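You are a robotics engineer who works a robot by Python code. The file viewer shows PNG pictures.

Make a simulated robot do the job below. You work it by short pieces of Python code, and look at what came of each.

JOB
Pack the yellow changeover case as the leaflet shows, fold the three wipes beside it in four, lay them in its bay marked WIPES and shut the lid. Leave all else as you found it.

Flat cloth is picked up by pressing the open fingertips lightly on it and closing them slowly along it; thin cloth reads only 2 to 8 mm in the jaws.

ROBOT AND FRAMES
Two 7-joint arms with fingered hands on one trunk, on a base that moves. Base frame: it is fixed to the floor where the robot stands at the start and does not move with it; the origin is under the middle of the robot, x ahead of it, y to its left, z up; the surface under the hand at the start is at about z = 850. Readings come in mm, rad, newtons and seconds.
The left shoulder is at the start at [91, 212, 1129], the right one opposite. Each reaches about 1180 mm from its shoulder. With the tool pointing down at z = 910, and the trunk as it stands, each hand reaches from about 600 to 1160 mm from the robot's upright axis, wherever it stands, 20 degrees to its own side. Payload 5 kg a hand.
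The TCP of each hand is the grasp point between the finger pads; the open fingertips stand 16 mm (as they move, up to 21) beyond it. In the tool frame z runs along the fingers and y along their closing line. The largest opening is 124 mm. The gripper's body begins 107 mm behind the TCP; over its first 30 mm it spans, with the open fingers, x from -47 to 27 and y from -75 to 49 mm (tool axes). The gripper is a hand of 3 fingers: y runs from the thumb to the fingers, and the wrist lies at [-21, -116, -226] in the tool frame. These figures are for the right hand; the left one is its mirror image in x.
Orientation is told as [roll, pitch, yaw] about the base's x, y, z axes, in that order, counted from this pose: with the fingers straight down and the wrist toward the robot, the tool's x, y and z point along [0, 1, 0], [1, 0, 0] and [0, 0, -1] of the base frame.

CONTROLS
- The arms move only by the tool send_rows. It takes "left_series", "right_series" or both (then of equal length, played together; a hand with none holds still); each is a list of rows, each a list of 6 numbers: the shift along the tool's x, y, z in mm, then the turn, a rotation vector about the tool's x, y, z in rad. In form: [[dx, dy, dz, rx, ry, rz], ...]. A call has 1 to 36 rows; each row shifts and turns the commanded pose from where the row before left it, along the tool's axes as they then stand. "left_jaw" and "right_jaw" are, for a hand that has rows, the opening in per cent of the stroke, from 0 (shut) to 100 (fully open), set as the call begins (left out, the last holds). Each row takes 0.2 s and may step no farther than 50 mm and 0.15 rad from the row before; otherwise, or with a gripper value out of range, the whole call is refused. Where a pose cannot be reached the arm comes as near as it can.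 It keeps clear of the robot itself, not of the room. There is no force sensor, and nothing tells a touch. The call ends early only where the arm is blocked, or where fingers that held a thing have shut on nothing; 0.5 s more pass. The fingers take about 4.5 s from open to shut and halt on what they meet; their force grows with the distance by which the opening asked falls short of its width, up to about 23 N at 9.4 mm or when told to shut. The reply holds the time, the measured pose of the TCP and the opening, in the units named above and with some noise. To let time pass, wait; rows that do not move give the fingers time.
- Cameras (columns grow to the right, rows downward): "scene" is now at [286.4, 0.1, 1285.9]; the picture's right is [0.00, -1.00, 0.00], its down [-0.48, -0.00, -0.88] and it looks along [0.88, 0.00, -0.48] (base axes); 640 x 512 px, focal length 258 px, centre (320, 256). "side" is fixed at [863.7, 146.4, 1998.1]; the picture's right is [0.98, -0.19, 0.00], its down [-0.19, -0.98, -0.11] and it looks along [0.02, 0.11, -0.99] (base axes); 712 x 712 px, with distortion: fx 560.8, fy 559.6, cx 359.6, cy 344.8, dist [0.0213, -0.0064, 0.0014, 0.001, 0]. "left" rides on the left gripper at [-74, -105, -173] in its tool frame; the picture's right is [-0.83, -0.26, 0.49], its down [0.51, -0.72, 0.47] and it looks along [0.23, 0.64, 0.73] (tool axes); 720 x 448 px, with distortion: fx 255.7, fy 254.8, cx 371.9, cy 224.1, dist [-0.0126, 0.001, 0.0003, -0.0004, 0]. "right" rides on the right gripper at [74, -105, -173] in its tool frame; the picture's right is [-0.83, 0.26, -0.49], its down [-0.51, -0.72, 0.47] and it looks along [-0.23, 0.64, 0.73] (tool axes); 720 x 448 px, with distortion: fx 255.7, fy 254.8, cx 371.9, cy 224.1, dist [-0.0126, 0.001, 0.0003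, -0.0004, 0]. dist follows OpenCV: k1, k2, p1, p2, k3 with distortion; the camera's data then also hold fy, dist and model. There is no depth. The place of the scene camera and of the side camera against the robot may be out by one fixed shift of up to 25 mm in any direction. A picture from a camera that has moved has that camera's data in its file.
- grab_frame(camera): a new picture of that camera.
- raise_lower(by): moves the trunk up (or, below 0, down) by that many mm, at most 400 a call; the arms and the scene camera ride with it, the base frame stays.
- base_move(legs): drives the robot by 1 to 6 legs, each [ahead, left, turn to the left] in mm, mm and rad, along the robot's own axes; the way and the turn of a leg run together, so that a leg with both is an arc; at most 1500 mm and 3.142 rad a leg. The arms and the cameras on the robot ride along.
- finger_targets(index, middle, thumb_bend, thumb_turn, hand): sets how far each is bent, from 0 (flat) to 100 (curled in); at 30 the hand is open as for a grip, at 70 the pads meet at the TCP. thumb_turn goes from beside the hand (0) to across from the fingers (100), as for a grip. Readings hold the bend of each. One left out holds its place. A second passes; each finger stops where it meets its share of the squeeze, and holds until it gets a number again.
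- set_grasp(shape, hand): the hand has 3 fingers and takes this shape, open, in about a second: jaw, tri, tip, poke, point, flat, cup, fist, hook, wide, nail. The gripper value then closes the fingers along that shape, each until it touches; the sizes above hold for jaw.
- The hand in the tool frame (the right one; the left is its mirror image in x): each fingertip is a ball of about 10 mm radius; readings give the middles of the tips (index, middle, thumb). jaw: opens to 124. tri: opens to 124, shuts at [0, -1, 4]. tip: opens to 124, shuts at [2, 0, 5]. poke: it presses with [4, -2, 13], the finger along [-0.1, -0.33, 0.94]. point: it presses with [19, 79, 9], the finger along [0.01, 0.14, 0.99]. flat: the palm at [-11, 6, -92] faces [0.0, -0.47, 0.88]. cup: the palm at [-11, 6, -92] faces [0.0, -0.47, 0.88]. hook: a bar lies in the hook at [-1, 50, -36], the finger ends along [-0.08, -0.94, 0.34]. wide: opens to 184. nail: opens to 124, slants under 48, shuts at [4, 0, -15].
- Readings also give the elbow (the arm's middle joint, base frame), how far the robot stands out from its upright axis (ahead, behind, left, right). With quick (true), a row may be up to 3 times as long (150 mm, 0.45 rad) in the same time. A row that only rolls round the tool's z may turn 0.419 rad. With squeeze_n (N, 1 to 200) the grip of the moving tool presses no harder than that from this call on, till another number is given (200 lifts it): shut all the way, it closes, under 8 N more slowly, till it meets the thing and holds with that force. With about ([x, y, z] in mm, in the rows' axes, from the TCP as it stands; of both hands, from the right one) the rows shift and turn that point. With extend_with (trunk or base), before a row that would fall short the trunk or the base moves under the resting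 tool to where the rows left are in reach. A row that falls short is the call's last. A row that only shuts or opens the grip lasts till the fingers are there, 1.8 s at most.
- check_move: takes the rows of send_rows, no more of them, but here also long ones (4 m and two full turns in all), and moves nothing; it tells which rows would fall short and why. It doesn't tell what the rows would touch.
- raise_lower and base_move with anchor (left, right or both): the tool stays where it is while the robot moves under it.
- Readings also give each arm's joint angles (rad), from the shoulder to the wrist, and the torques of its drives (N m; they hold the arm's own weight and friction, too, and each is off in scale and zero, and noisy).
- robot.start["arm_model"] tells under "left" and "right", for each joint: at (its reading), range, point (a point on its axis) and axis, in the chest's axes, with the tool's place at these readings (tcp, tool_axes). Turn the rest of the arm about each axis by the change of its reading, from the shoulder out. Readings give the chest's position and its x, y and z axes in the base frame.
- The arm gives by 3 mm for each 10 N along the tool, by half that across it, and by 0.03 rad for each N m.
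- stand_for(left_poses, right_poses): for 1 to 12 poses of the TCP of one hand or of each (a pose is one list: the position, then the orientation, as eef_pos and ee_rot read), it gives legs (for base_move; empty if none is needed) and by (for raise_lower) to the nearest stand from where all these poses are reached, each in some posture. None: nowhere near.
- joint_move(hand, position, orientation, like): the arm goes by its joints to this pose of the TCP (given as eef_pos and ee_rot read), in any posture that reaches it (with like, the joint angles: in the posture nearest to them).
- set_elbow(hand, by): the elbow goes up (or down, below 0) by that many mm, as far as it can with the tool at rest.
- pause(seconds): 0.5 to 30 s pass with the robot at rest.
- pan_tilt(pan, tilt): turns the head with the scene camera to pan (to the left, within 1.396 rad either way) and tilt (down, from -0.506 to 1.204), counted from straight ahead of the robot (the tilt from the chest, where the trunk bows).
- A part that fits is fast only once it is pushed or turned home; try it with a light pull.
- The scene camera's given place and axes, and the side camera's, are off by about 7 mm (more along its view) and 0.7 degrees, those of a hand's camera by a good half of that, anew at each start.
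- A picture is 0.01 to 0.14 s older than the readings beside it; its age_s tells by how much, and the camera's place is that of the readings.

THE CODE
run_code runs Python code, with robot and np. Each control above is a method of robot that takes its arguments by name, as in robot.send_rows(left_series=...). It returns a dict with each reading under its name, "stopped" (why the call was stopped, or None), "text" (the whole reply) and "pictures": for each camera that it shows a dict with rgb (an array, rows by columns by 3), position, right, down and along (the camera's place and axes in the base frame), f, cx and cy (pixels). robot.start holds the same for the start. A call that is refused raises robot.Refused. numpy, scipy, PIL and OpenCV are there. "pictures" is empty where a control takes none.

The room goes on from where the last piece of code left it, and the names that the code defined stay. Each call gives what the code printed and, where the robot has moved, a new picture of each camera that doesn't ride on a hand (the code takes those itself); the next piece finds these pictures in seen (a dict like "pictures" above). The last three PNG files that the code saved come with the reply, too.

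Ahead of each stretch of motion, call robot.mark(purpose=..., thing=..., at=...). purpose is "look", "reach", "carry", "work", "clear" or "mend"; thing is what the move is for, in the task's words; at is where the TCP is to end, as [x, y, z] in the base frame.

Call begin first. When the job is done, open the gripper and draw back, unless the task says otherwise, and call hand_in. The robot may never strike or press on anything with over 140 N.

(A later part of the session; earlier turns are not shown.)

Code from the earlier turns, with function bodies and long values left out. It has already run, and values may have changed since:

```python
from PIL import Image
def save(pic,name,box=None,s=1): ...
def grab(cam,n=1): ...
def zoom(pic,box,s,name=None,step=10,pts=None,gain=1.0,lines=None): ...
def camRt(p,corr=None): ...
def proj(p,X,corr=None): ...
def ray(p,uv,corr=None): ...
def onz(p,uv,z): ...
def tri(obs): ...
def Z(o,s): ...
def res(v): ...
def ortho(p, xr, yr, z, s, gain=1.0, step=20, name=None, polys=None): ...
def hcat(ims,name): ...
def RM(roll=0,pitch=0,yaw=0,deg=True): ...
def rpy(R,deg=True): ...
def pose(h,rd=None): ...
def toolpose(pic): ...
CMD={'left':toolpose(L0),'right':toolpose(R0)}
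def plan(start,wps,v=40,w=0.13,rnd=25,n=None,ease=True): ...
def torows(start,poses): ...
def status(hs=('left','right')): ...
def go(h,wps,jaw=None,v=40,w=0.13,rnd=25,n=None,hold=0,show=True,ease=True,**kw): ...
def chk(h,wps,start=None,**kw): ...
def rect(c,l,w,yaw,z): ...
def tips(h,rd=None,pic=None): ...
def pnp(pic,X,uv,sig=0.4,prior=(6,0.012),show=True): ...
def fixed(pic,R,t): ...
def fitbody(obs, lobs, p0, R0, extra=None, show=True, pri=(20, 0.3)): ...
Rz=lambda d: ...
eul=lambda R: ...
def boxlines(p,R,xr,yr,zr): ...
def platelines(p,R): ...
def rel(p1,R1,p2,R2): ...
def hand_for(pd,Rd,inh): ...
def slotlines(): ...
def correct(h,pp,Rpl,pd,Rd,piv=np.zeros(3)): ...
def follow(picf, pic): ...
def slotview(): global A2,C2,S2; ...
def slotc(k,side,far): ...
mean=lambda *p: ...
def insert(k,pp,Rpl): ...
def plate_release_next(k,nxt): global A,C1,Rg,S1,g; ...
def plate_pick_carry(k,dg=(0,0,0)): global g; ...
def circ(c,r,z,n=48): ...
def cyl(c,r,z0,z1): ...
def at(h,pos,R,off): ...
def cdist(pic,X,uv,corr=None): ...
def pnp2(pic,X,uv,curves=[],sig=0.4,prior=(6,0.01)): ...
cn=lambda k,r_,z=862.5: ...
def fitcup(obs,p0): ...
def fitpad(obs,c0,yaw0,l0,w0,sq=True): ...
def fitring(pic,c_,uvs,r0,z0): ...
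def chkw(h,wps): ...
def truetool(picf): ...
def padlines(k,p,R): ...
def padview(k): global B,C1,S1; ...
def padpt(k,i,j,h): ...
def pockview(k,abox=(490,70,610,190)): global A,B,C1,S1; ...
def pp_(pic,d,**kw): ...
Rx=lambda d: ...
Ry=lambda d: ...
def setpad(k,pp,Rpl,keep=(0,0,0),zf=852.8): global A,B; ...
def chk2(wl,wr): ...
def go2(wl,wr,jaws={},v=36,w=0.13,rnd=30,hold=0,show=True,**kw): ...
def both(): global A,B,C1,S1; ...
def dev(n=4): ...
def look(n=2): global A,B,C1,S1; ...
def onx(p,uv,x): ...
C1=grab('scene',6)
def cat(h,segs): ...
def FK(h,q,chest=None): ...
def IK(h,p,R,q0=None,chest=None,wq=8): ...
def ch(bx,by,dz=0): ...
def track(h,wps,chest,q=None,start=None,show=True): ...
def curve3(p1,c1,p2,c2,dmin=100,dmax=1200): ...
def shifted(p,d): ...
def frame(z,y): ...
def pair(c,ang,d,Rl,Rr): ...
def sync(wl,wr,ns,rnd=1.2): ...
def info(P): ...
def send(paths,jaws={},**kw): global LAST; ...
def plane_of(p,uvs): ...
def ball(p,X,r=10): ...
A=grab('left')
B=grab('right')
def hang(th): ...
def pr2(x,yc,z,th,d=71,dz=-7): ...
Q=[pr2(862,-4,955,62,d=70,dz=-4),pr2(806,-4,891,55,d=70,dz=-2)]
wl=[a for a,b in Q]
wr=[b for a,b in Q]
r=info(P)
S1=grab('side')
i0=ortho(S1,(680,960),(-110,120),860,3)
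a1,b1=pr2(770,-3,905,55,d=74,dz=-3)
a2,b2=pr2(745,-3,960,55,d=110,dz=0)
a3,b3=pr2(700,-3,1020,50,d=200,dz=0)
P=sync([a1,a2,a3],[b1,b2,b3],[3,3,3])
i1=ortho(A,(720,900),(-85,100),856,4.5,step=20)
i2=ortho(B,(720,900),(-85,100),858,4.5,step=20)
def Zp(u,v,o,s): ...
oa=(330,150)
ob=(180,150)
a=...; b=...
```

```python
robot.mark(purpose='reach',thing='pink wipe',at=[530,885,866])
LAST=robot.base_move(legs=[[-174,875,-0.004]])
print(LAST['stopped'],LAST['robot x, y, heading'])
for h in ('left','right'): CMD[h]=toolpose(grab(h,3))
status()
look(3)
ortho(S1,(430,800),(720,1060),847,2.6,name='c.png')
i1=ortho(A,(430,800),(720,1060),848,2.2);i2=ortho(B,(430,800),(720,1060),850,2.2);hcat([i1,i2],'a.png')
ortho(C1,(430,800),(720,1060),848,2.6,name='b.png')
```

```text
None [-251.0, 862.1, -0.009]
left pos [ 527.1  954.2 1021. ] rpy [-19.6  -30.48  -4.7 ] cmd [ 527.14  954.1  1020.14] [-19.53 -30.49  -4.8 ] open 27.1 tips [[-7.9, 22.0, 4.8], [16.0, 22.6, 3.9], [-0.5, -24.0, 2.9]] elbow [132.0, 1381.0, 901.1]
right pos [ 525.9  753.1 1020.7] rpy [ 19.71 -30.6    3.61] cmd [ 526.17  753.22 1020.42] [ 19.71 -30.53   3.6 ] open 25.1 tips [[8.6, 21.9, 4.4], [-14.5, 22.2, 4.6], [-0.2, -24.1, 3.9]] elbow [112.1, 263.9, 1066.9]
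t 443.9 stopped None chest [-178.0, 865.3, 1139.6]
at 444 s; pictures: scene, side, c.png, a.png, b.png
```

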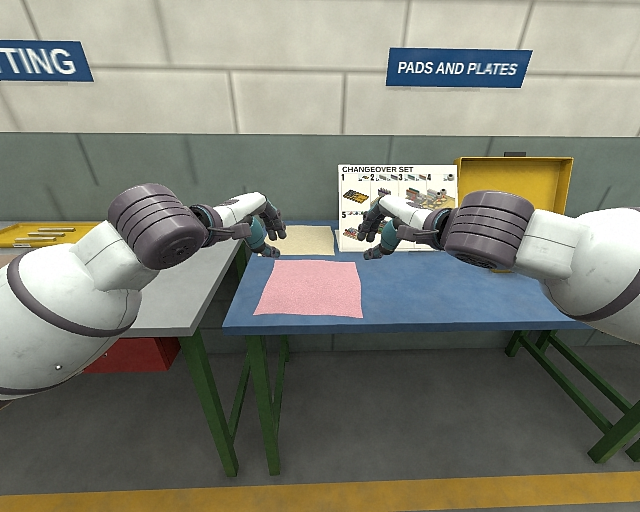

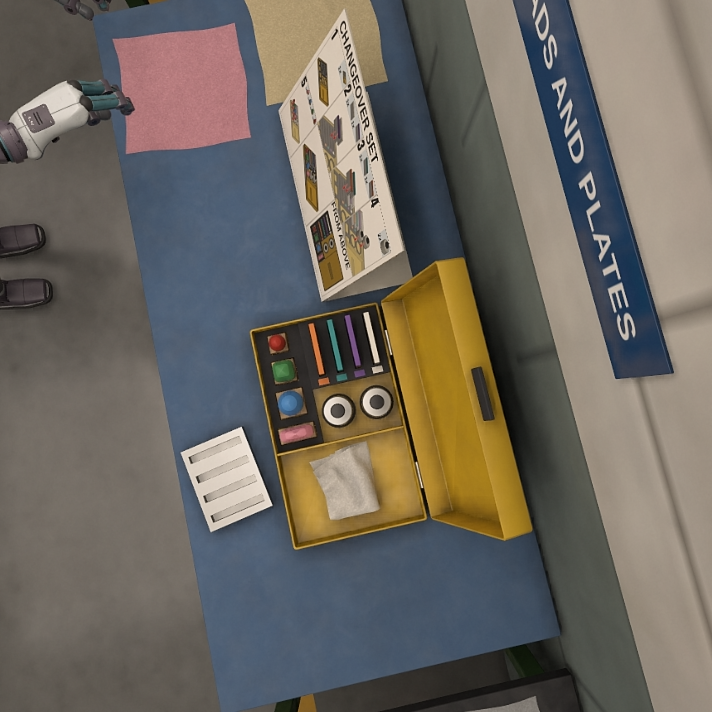

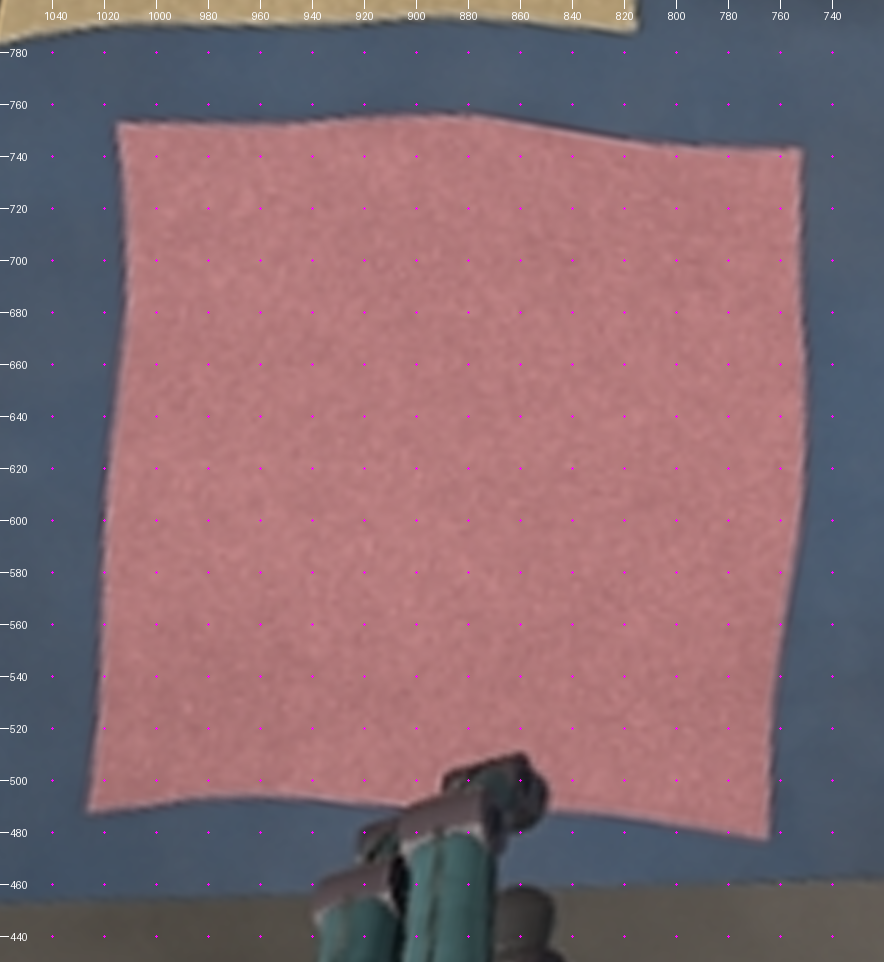

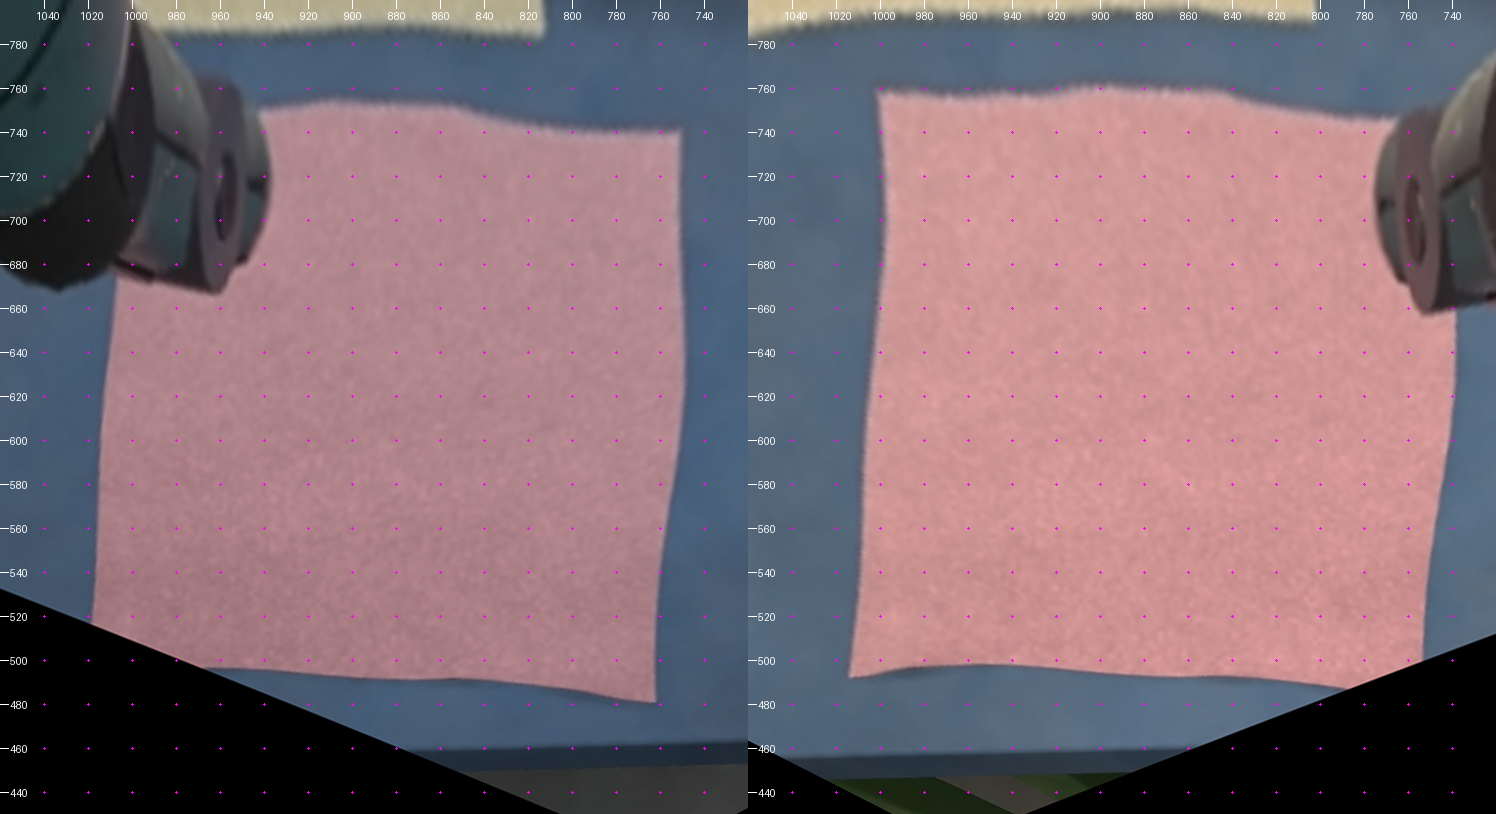

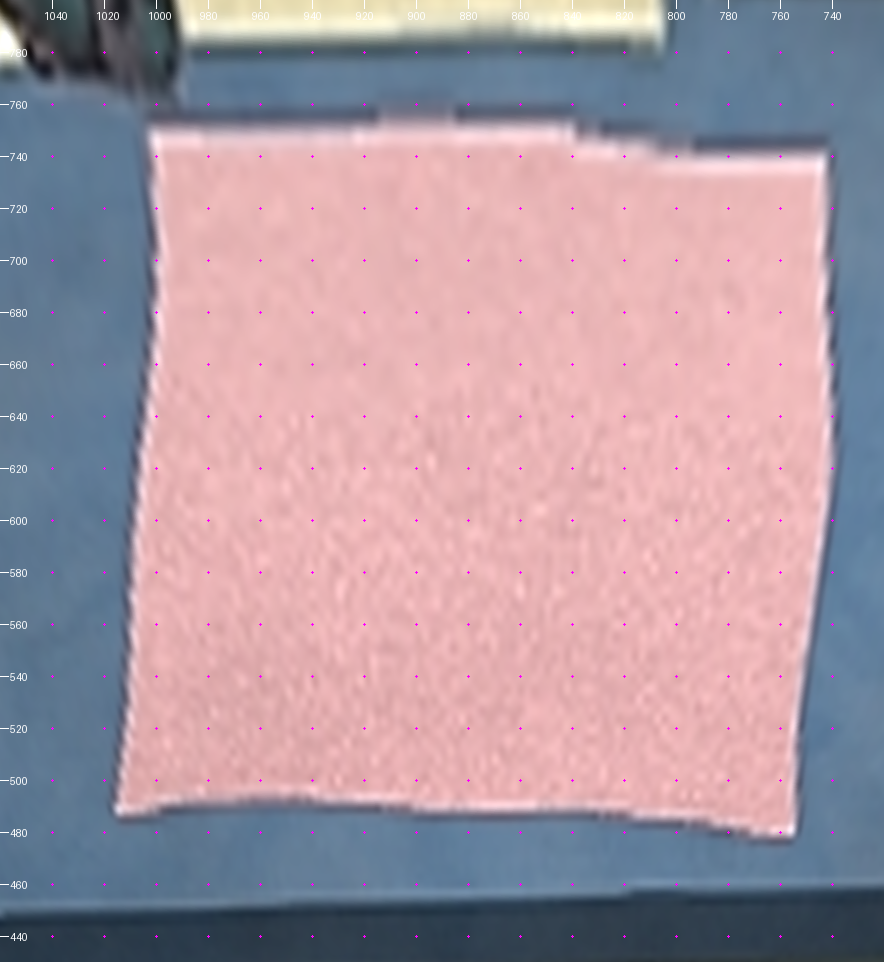

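```python
import inspect
look(3); status()
a=ortho(C1,(400,1100),(650,1150),849,1.3); b=ortho(shifted(S1,[0,-11,0]),(400,1100),(650,1150),849,1.3)
hcat([a,b],'/tmp/o.png')
hcat([Image.fromarray(A['rgb']),Image.fromarray(B['rgb'])],'/tmp/h.png')
Image.fromarray(S1['rgb']).save('/tmp/s.png')
```

```text
left pos [ 527.1  954.2 1021. ] rpy [-19.6  -30.48  -4.7 ] cmd [ 527.14  954.1  1020.14] [-19.53 -30.49  -4.8 ] open 27.1 tips [[-7.9, 22.0, 4.8], [16.0, 22.6, 3.9], [-0.5, -24.0, 2.9]] elbow [132.0, 1381.0, 901.1]
right pos [ 525.9  753.1 1020.7] rpy [ 19.71 -30.6    3.61] cmd [ 526.17  753.22 1020.42] [ 19.71 -30.53   3.6 ] open 25.1 tips [[8.6, 21.9, 4.4], [-14.5, 22.2, 4.6], [-0.2, -24.1, 3.9]] elbow [112.1, 263.9, 1066.9]
t 443.9 stopped None chest [-178.0, 865.3, 1139.6]
at 444 s; pictures: o.png, h.png, s.png
```

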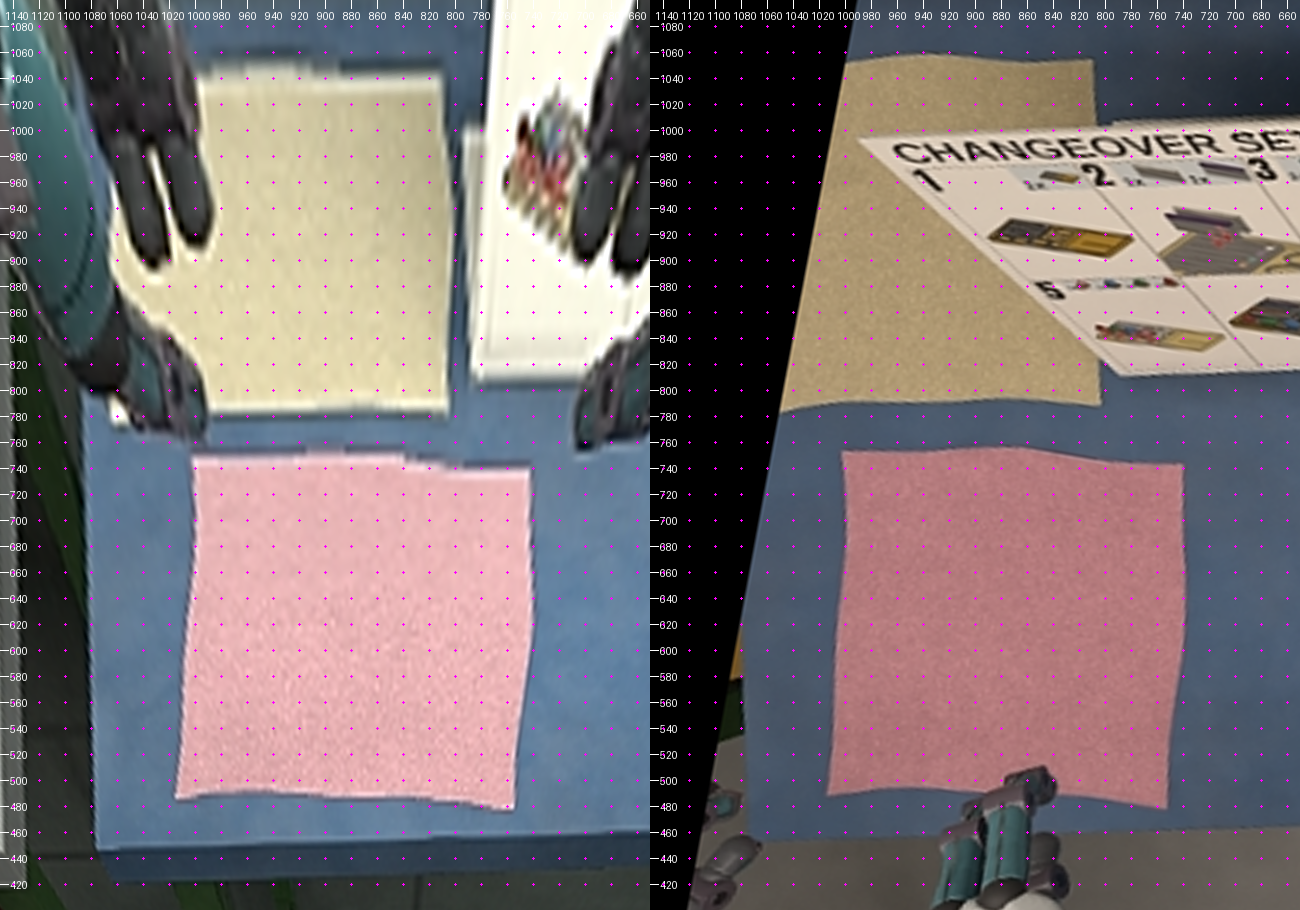

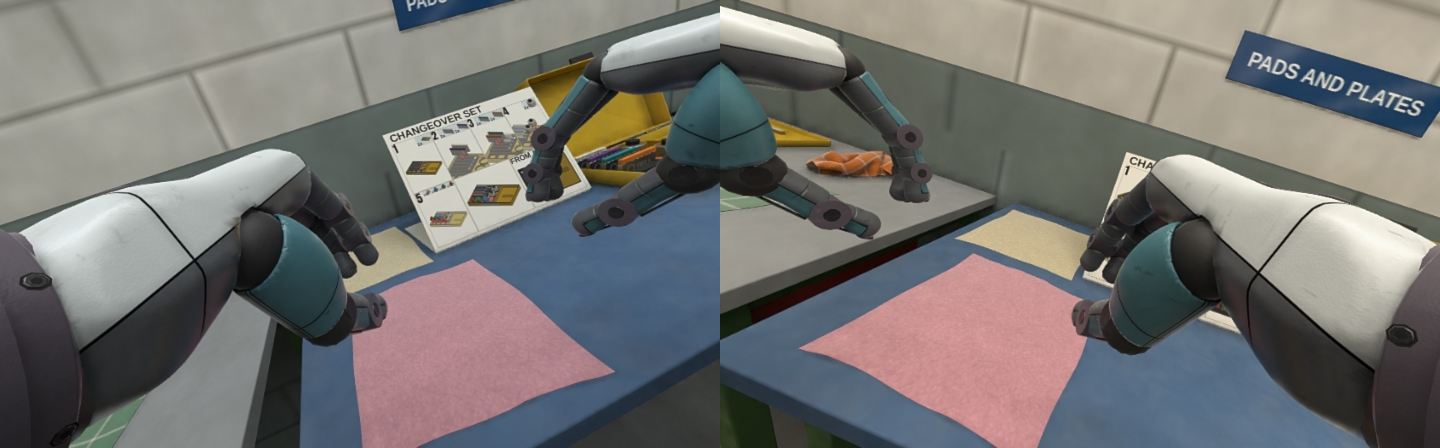

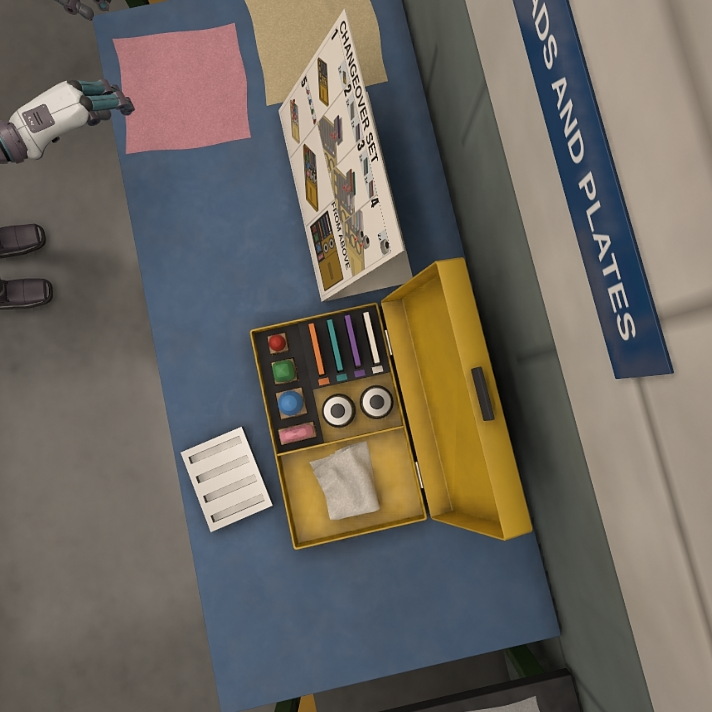

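```python
import linecache
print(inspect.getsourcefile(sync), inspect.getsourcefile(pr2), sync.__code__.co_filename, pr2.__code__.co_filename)
ks=[k for k in linecache.cache if k.startswith(sync.__code__.co_filename[:5])]
print(len(ks), ks[-40:])
```

```text
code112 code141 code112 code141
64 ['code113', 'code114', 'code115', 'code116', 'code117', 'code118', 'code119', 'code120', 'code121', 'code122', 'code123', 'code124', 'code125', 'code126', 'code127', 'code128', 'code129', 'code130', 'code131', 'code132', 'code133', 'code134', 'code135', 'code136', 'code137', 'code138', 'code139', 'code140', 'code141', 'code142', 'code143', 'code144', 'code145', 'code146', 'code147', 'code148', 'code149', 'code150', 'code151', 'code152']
at 444 s; pictures: none, as the robot has not moved
```

```python
RdL=RM(0,-25,-22);RdR=RM(0,-25,22)
thL=np.array(LAST['left_fingertips'][2]);thR=np.array(LAST['right_fingertips'][2])
def thumb_at(h,X,R):
    return np.array(X,float)-R@np.array(LAST[h+'_fingertips'][2])
PL=thumb_at('left',[541,980,858],RdL);PR=thumb_at('right',[529,789,860],RdR)
print(PL,PR)
robot.mark(purpose='reach',thing='pink wipe, to slide it to the table edge',at=((PL+PR)/2).tolist())
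wl=[(PL+[0,0,22],RdL),(PL,RdL)];wr=[(PR+[0,0,22],RdR),(PR,RdR)]
P=sync(wl,wr,[6,4]);r=info(P)
if 'every row' in r['text']:
    send(P);status();print(dev(3))
    look(2)
    print('tips',tips('left',pic=A),tips('right',pic=B))
    hcat([Image.fromarray(A['rgb']),Image.fromarray(B['rgb'])],'a.png')
    uL=proj(B,tips('left',pic=A)[2]);uR=proj(A,tips('right',pic=B)[2]);print(uL,uR)
    def around(p,uv,w=60,h=45,s=6,**k):
        u,v=int(uv[0]),int(uv[1]);return zoom(p,(u-w,v-h,u+w,v+h),s,step=20,**k)
    hcat([around(A,proj(A,tips('left',pic=A)[2]),gain=1.2),around(B,proj(B,tips('right',pic=B)[2]),gain=1.2)],'b.png')
    hcat([around(B,uL,gain=1.2),around(A,uR,gain=1.2)],'c.png')
```

```text
[560.22 972.77 870.77] [547.65 796.75 873.72]
left 13 max step 21.0 mm 0.055 rad
right 13 max step 21.2 mm 0.056 rad
dist [200, 197, 194, 190, 186, 182, 178, 176, 176, 176, 176, 176, 176]
every row is in reach
left pos [559.8 972.3 872.8] rpy [ -0.11 -25.1  -22.12] cmd [560.22 972.77 870.77] [  0. -25. -22.] open 27.1 tips [[-7.9, 22.0, 4.8], [16.0, 22.6, 3.9], [0.1, -23.0, 2.2]] elbow [113.0, 1391.0, 889.8]
right pos [547.2 796.2 875.9] rpy [  0.   -25.1   21.89] cmd [547.65 796.75 873.72] [ -0. -25.  22.] open 25.3 tips [[8.6, 21.9, 4.4], [-14.5, 22.2, 4.6], [0.8, -23.4, 2.4]] elbow [161.1, 311.0, 1030.9]
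t 446.8 stopped None chest [-178.1, 864.5, 1139.1]
{'left': array([-0.56, -0.37,  1.07]), 'right': array([-0.18, -0.5 ,  2.29])}
tips [[577.02 956.81 876.8 ]
 [586.19 978.89 877.84]
 [541.24 979.99 860.12]] [[564.39 812.32 881.35]
 [573.34 791.02 881.28]
 [528.46 789.48 863.89]]
[209.54 165.78] [555.38 150.61]
at 447 s; pictures: scene, side, a.png, b.png, c.png
```

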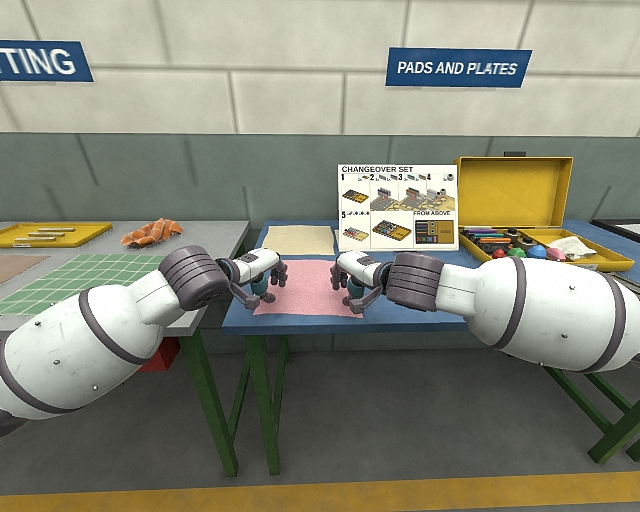

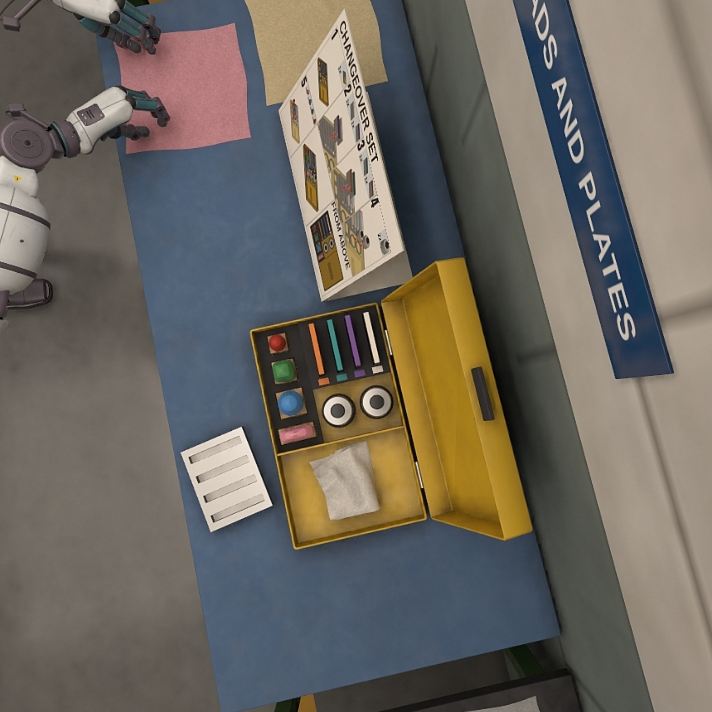

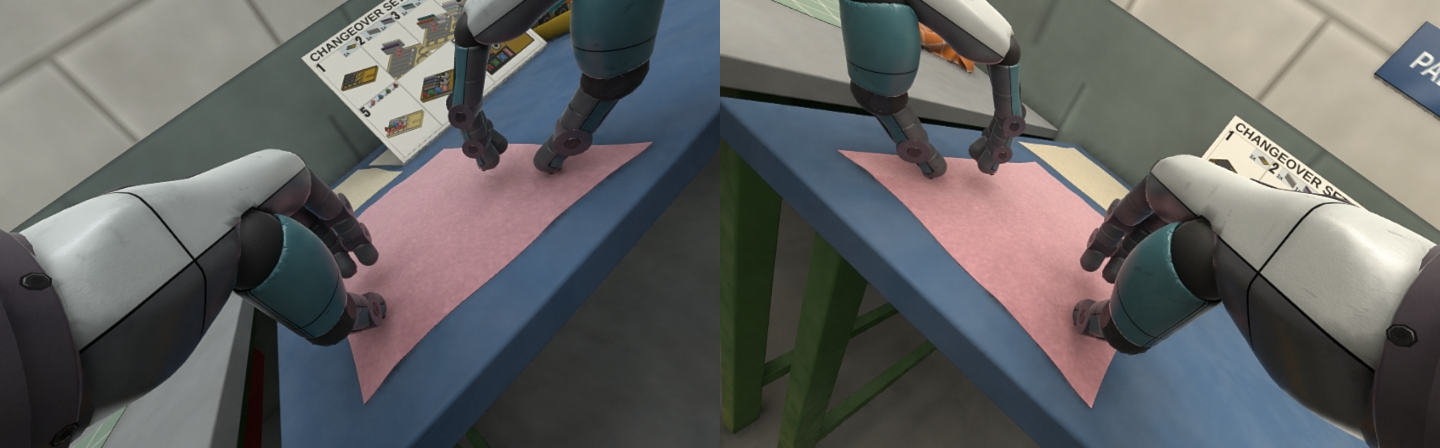

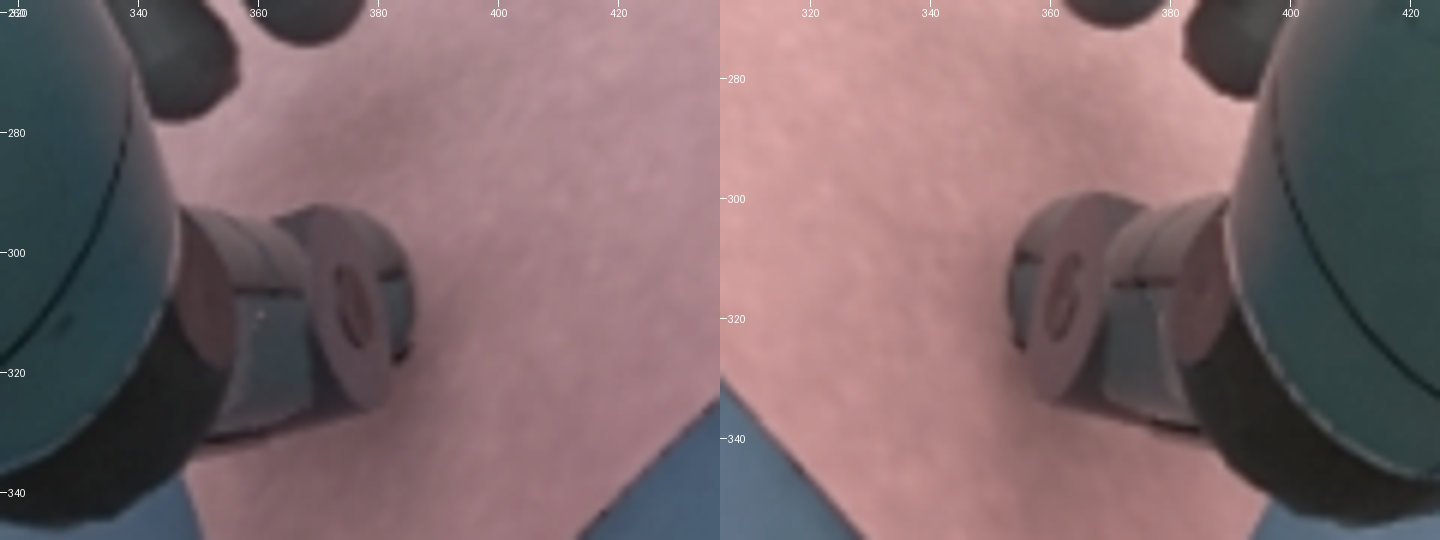

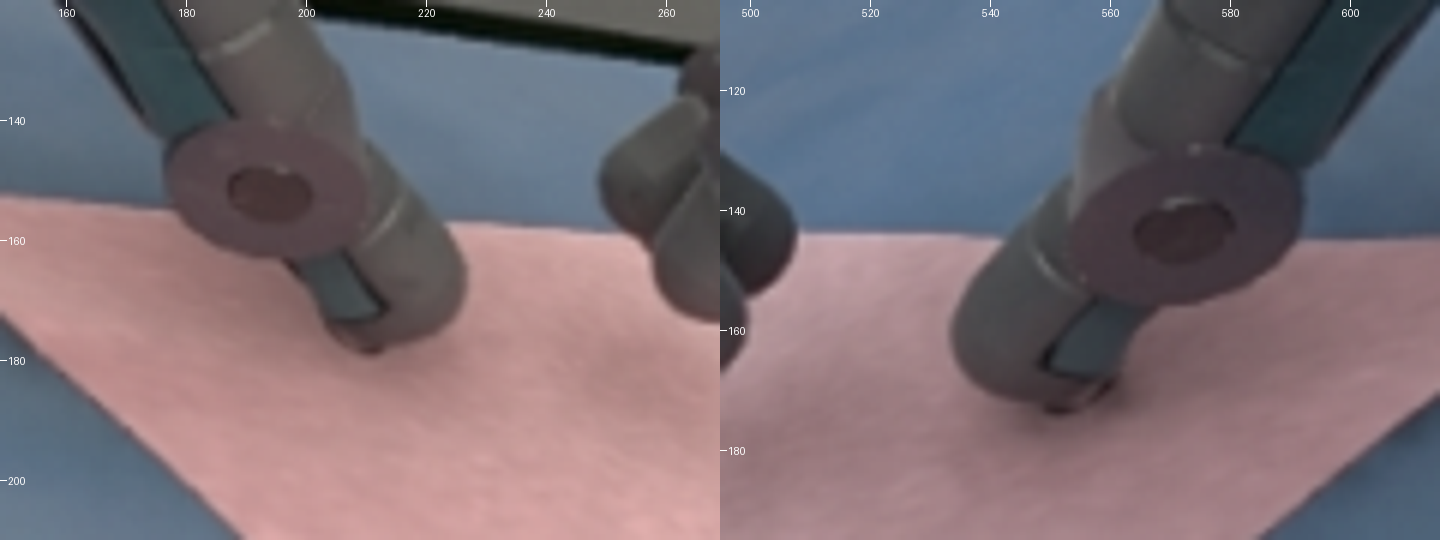

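```python
robot.mark(purpose='work',thing='pink wipe, slide to the table edge',at=[503,885,872])
wl=[(PL+[-59,0,-0.5],RdL)];wr=[(PR+[-43,0,0],RdR)]
P=sync(wl,wr,[6]);r=info(P)
if 'every row' in r['text']:
    send(P);status();print(dev(3))
    look(2)
    hcat([Image.fromarray(A['rgb']),Image.fromarray(B['rgb'])],'a.png')
    i1=ortho(A,(400,720),(720,1060),848,2.0);i2=ortho(B,(400,720),(720,1060),850,2.0);hcat([i1,i2],'b.png')
    i1=ortho(C1,(400,720),(720,1060),849,2.0);i2=ortho(shifted(S1,[0,-11,0]),(400,720),(720,1060),848,2.0);hcat([i1,i2],'c.png')
```

```text
left 9 max step 9.3 mm 0.000 rad
right 9 max step 6.8 mm 0.000 rad
dist [176, 176, 176, 176, 176, 176, 176, 176, 176]
every row is in reach
left pos [501.9 971.6 873. ] rpy [ -0.11 -25.21 -22.12] cmd [501.22 972.77 870.27] [  0. -25. -22.] open 25.5 tips [[-7.9, 22.0, 4.8], [16.0, 22.6, 3.9], [-0.4, -22.3, 2.7]] elbow [84.1, 1413.1, 888.2]
right pos [505.  795.7 876. ] rpy [  0.   -25.21  21.89] cmd [504.65 796.75 873.72] [ -0. -25.  22.] open 26.0 tips [[8.6, 21.9, 4.4], [-14.5, 22.2, 4.6], [0.8, -23.4, 2.4]] elbow [145.0, 296.9, 1028.1]
t 449.1 stopped None chest [-177.7, 864.4, 1139.5]
{'left': array([ 0.6 , -0.75,  1.64]), 'right': array([ 0.61, -0.88,  2.31])}
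at 449 s; pictures: scene, side, a.png, b.png, c.png
```

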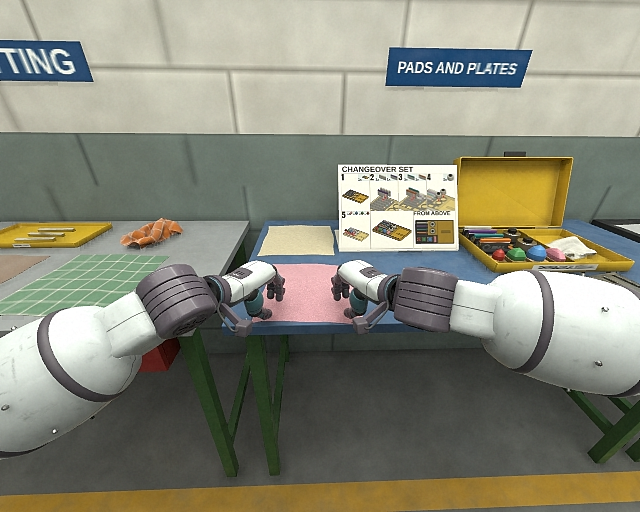

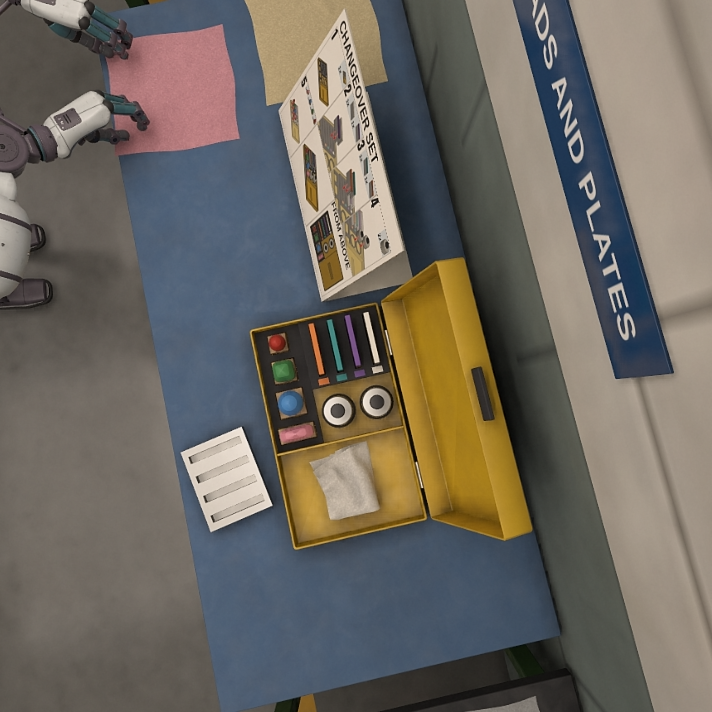

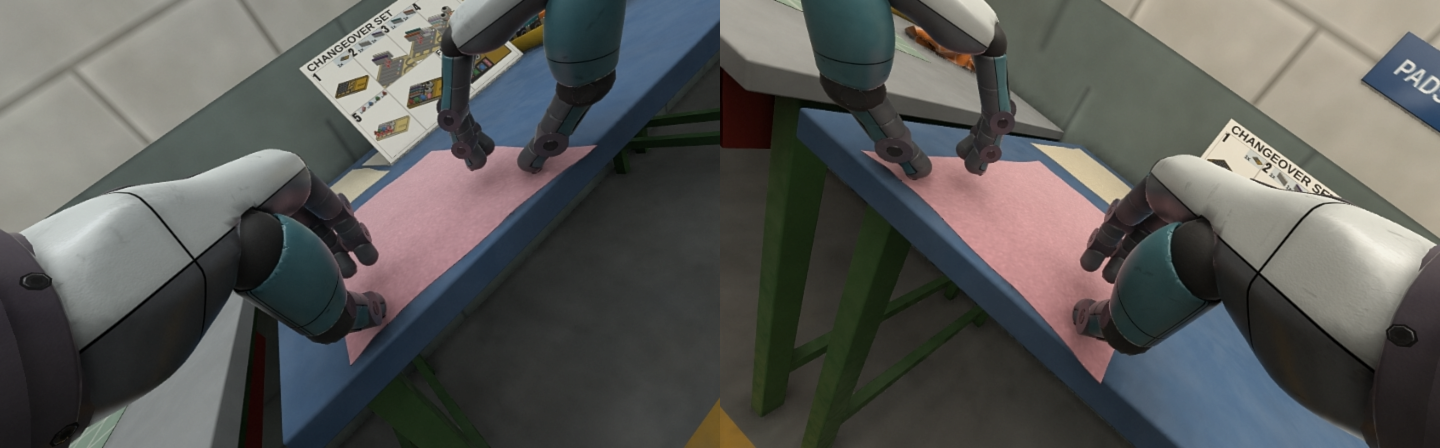

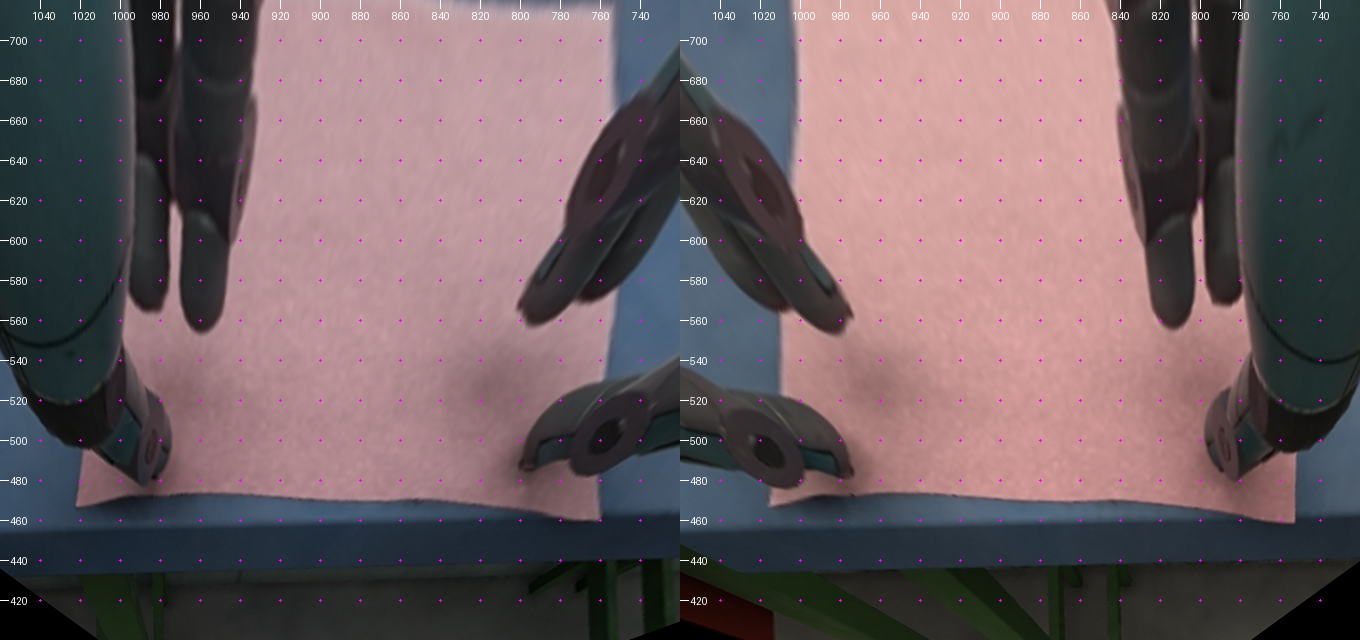

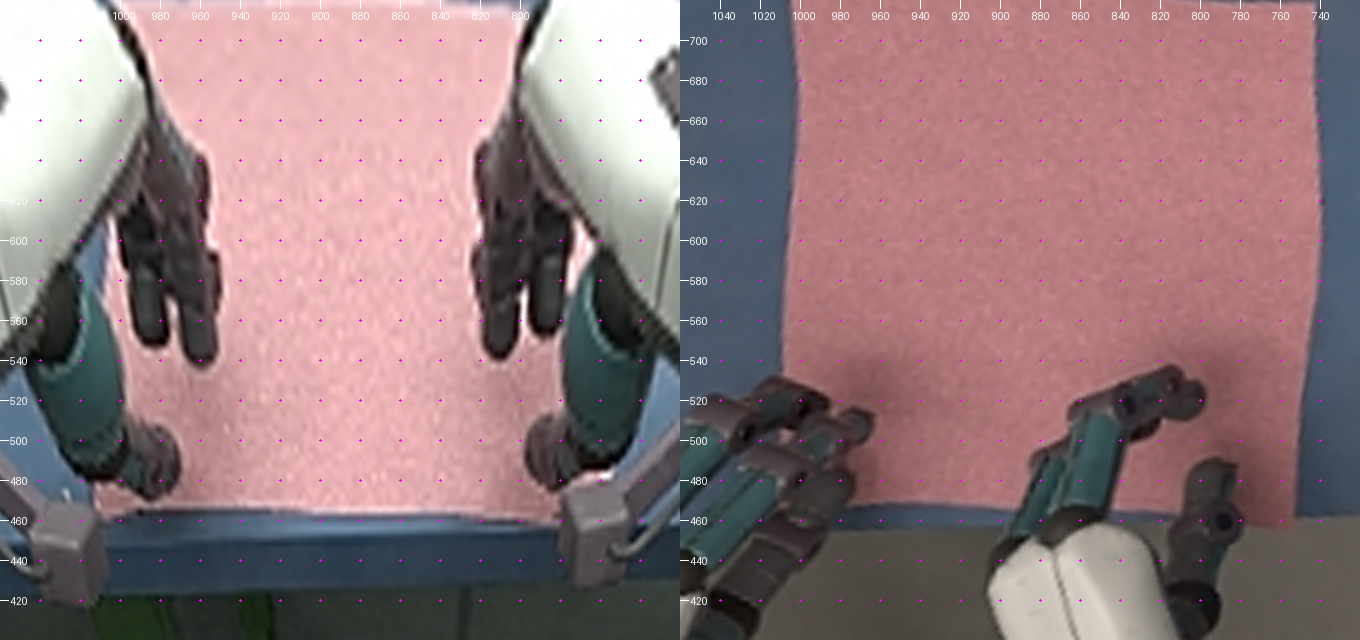

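```python
RdL=RM(0,-30,-22);RdR=RM(0,-30,22)
def fing_at(h,X,R,f=None):
    f=np.array(LAST[h+'_fingertips'])[:2] if f is None else np.array(f)
    w=f@R.T; c=w.mean(0); c[2]=w[:,2].min()
    return np.array(X,float)-c
fL=[[-8.5,56,6],[16,56,6]];fR=[[8.5,56,6],[-16,56,6]]
XL=np.array([520,975,858.]);XR=np.array([513,793,860.5])
pL=fing_at('left',XL,RdL,fL);pR=fing_at('right',XR,RdR,fR);print(pL,pR)
wl=[(CMD['left'][0]+[0,0,22],CMD['left'][1]),(pL+[-4,0,68],RdL)]
wr=[(CMD['right'][0]+[0,0,22],CMD['right'][1]),(pR+[-4,0,68],RdR)]
P=sync(wl,wr,[2,5],rnd=0.9);r=info(P)
Q=sync([(pL,RdL),(pL+[-38,0,0],RdL)],[(pR,RdR),(pR+[-23,0,0],RdR)],[5,5]);r2=info(Q)
track('left',[(pL,RdL),(pL+[-38,0,0],RdL)],None);track('right',[(pR,RdR),(pR+[-23,0,0],RdR)],None)
if 'every row' in r['text'] and 'every row' in r2['text']:
    robot.mark(purpose='mend',thing='pink wipe, finger pads onto it',at=((pL+pR)/2).tolist())
    send(P,{'left':75,'right':75});status()
    A=grab('left');B=grab('right');print(tips('left',pic=A),tips('right',pic=B))
    hcat([Image.fromarray(A['rgb']),Image.fromarray(B['rgb'])],'a.png')
```

```text
[470.85 990.81 835.2 ] [463.85 777.19 837.7 ]
left 9 max step 9.1 mm 0.017 rad
right 9 max step 9.9 mm 0.017 rad
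dist [176, 176, 177, 183, 191, 198, 205, 211, 213]
every row is in reach
left 13 max step 9.4 mm 0.017 rad
right 13 max step 11.0 mm 0.017 rad
dist [177, 181, 188, 195, 202, 209, 212, 213, 213, 213, 213, 213, 213]
every row is in reach
left [471. 991. 835.] err 0.0 q [1.13, 0.91, -0.74, 2.24, 0.32, -0.91, 0.8] elbow [  25. 1437.  872.] wrist [ 281. 1090.  973.]
left [433. 991. 835.] err 0.0 q [1.07, 0.94, -0.72, 2.32, 0.27, -0.93, 0.84] elbow [   3. 1449.  874.] wrist [ 243. 1090.  973.]
right [464. 777. 838.] err 0.0 q [1.69, 0.99, -1.41, 2.25, 0.14, -0.91, 1.27] elbow [ 99. 271. 999.] wrist [274. 678. 975.]
right [441. 777. 838.] err 0.0 q [1.67, 1.01, -1.41, 2.3, 0.12, -0.94, 1.29] elbow [ 90. 266. 998.] wrist [251. 678. 975.]
left pos [466.8 990.  903.9] rpy [ -0.06 -29.79 -22.  ] cmd [466.85 990.81 903.2 ] [  0. -30. -22.] open 90.4 tips [[-7.8, 55.6, 4.9], [16.2, 56.2, 4.2], [1.6, -58.7, 3.1]] elbow [48.9, 1441.0, 898.9]
right pos [459.4 776.3 905.5] rpy [  0.23 -29.79  21.72] cmd [459.85 777.19 905.7 ] [ -0. -30.  22.] open 91.7 tips [[8.5, 56.1, 5.0], [-16.3, 55.5, 5.1], [-0.1, -56.4, 2.5]] elbow [105.1, 266.0, 1033.2]
t 451.4 stopped None chest [-177.7, 864.4, 1140.5]
[[ 510.87  963.76  926.45]
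 [ 520.05  985.94  927.35]
 [ 421.61 1010.1   871.3 ]] [[504.14 803.09 929.1 ]
 [512.92 779.89 928.62]
 [415.55 758.55 875.21]]
at 451 s; pictures: scene, side, a.png
```

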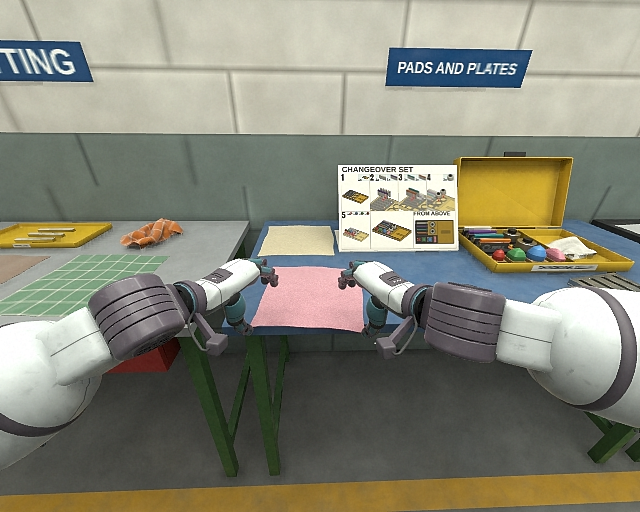

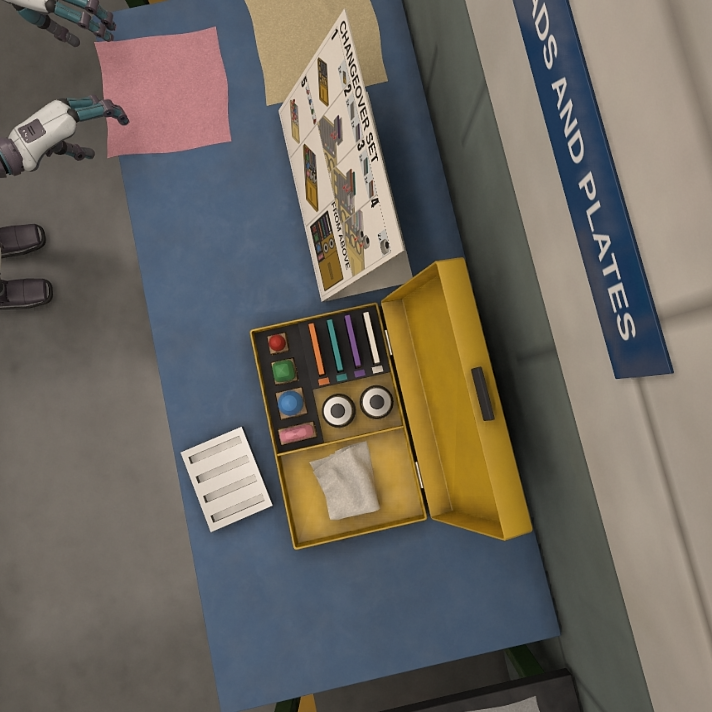

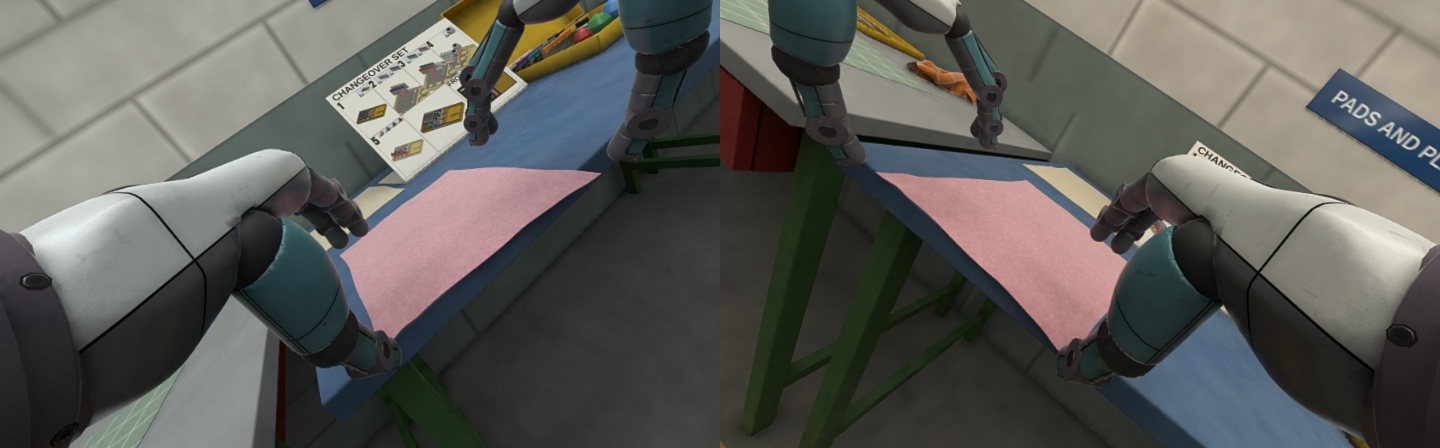

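```python
look(3)
i1=ortho(A,(400,720),(720,1060),845,2.0);i2=ortho(B,(400,720),(720,1060),850,2.0);hcat([i1,i2],'b.png')
i1=ortho(C1,(400,720),(720,1060),849,2.0);i2=ortho(shifted(S1,[0,-11,0]),(400,720),(720,1060),848,2.0);hcat([i1,i2],'c.png')
i1=zoom(A,(360,140,640,360),2.6,step=20,gain=1.2);i2=zoom(B,(110,140,390,360),2.6,step=20,gain=1.2);hcat([i1,i2],'a.png')
```

```text
at 451 s; pictures: b.png, c.png, a.png
```

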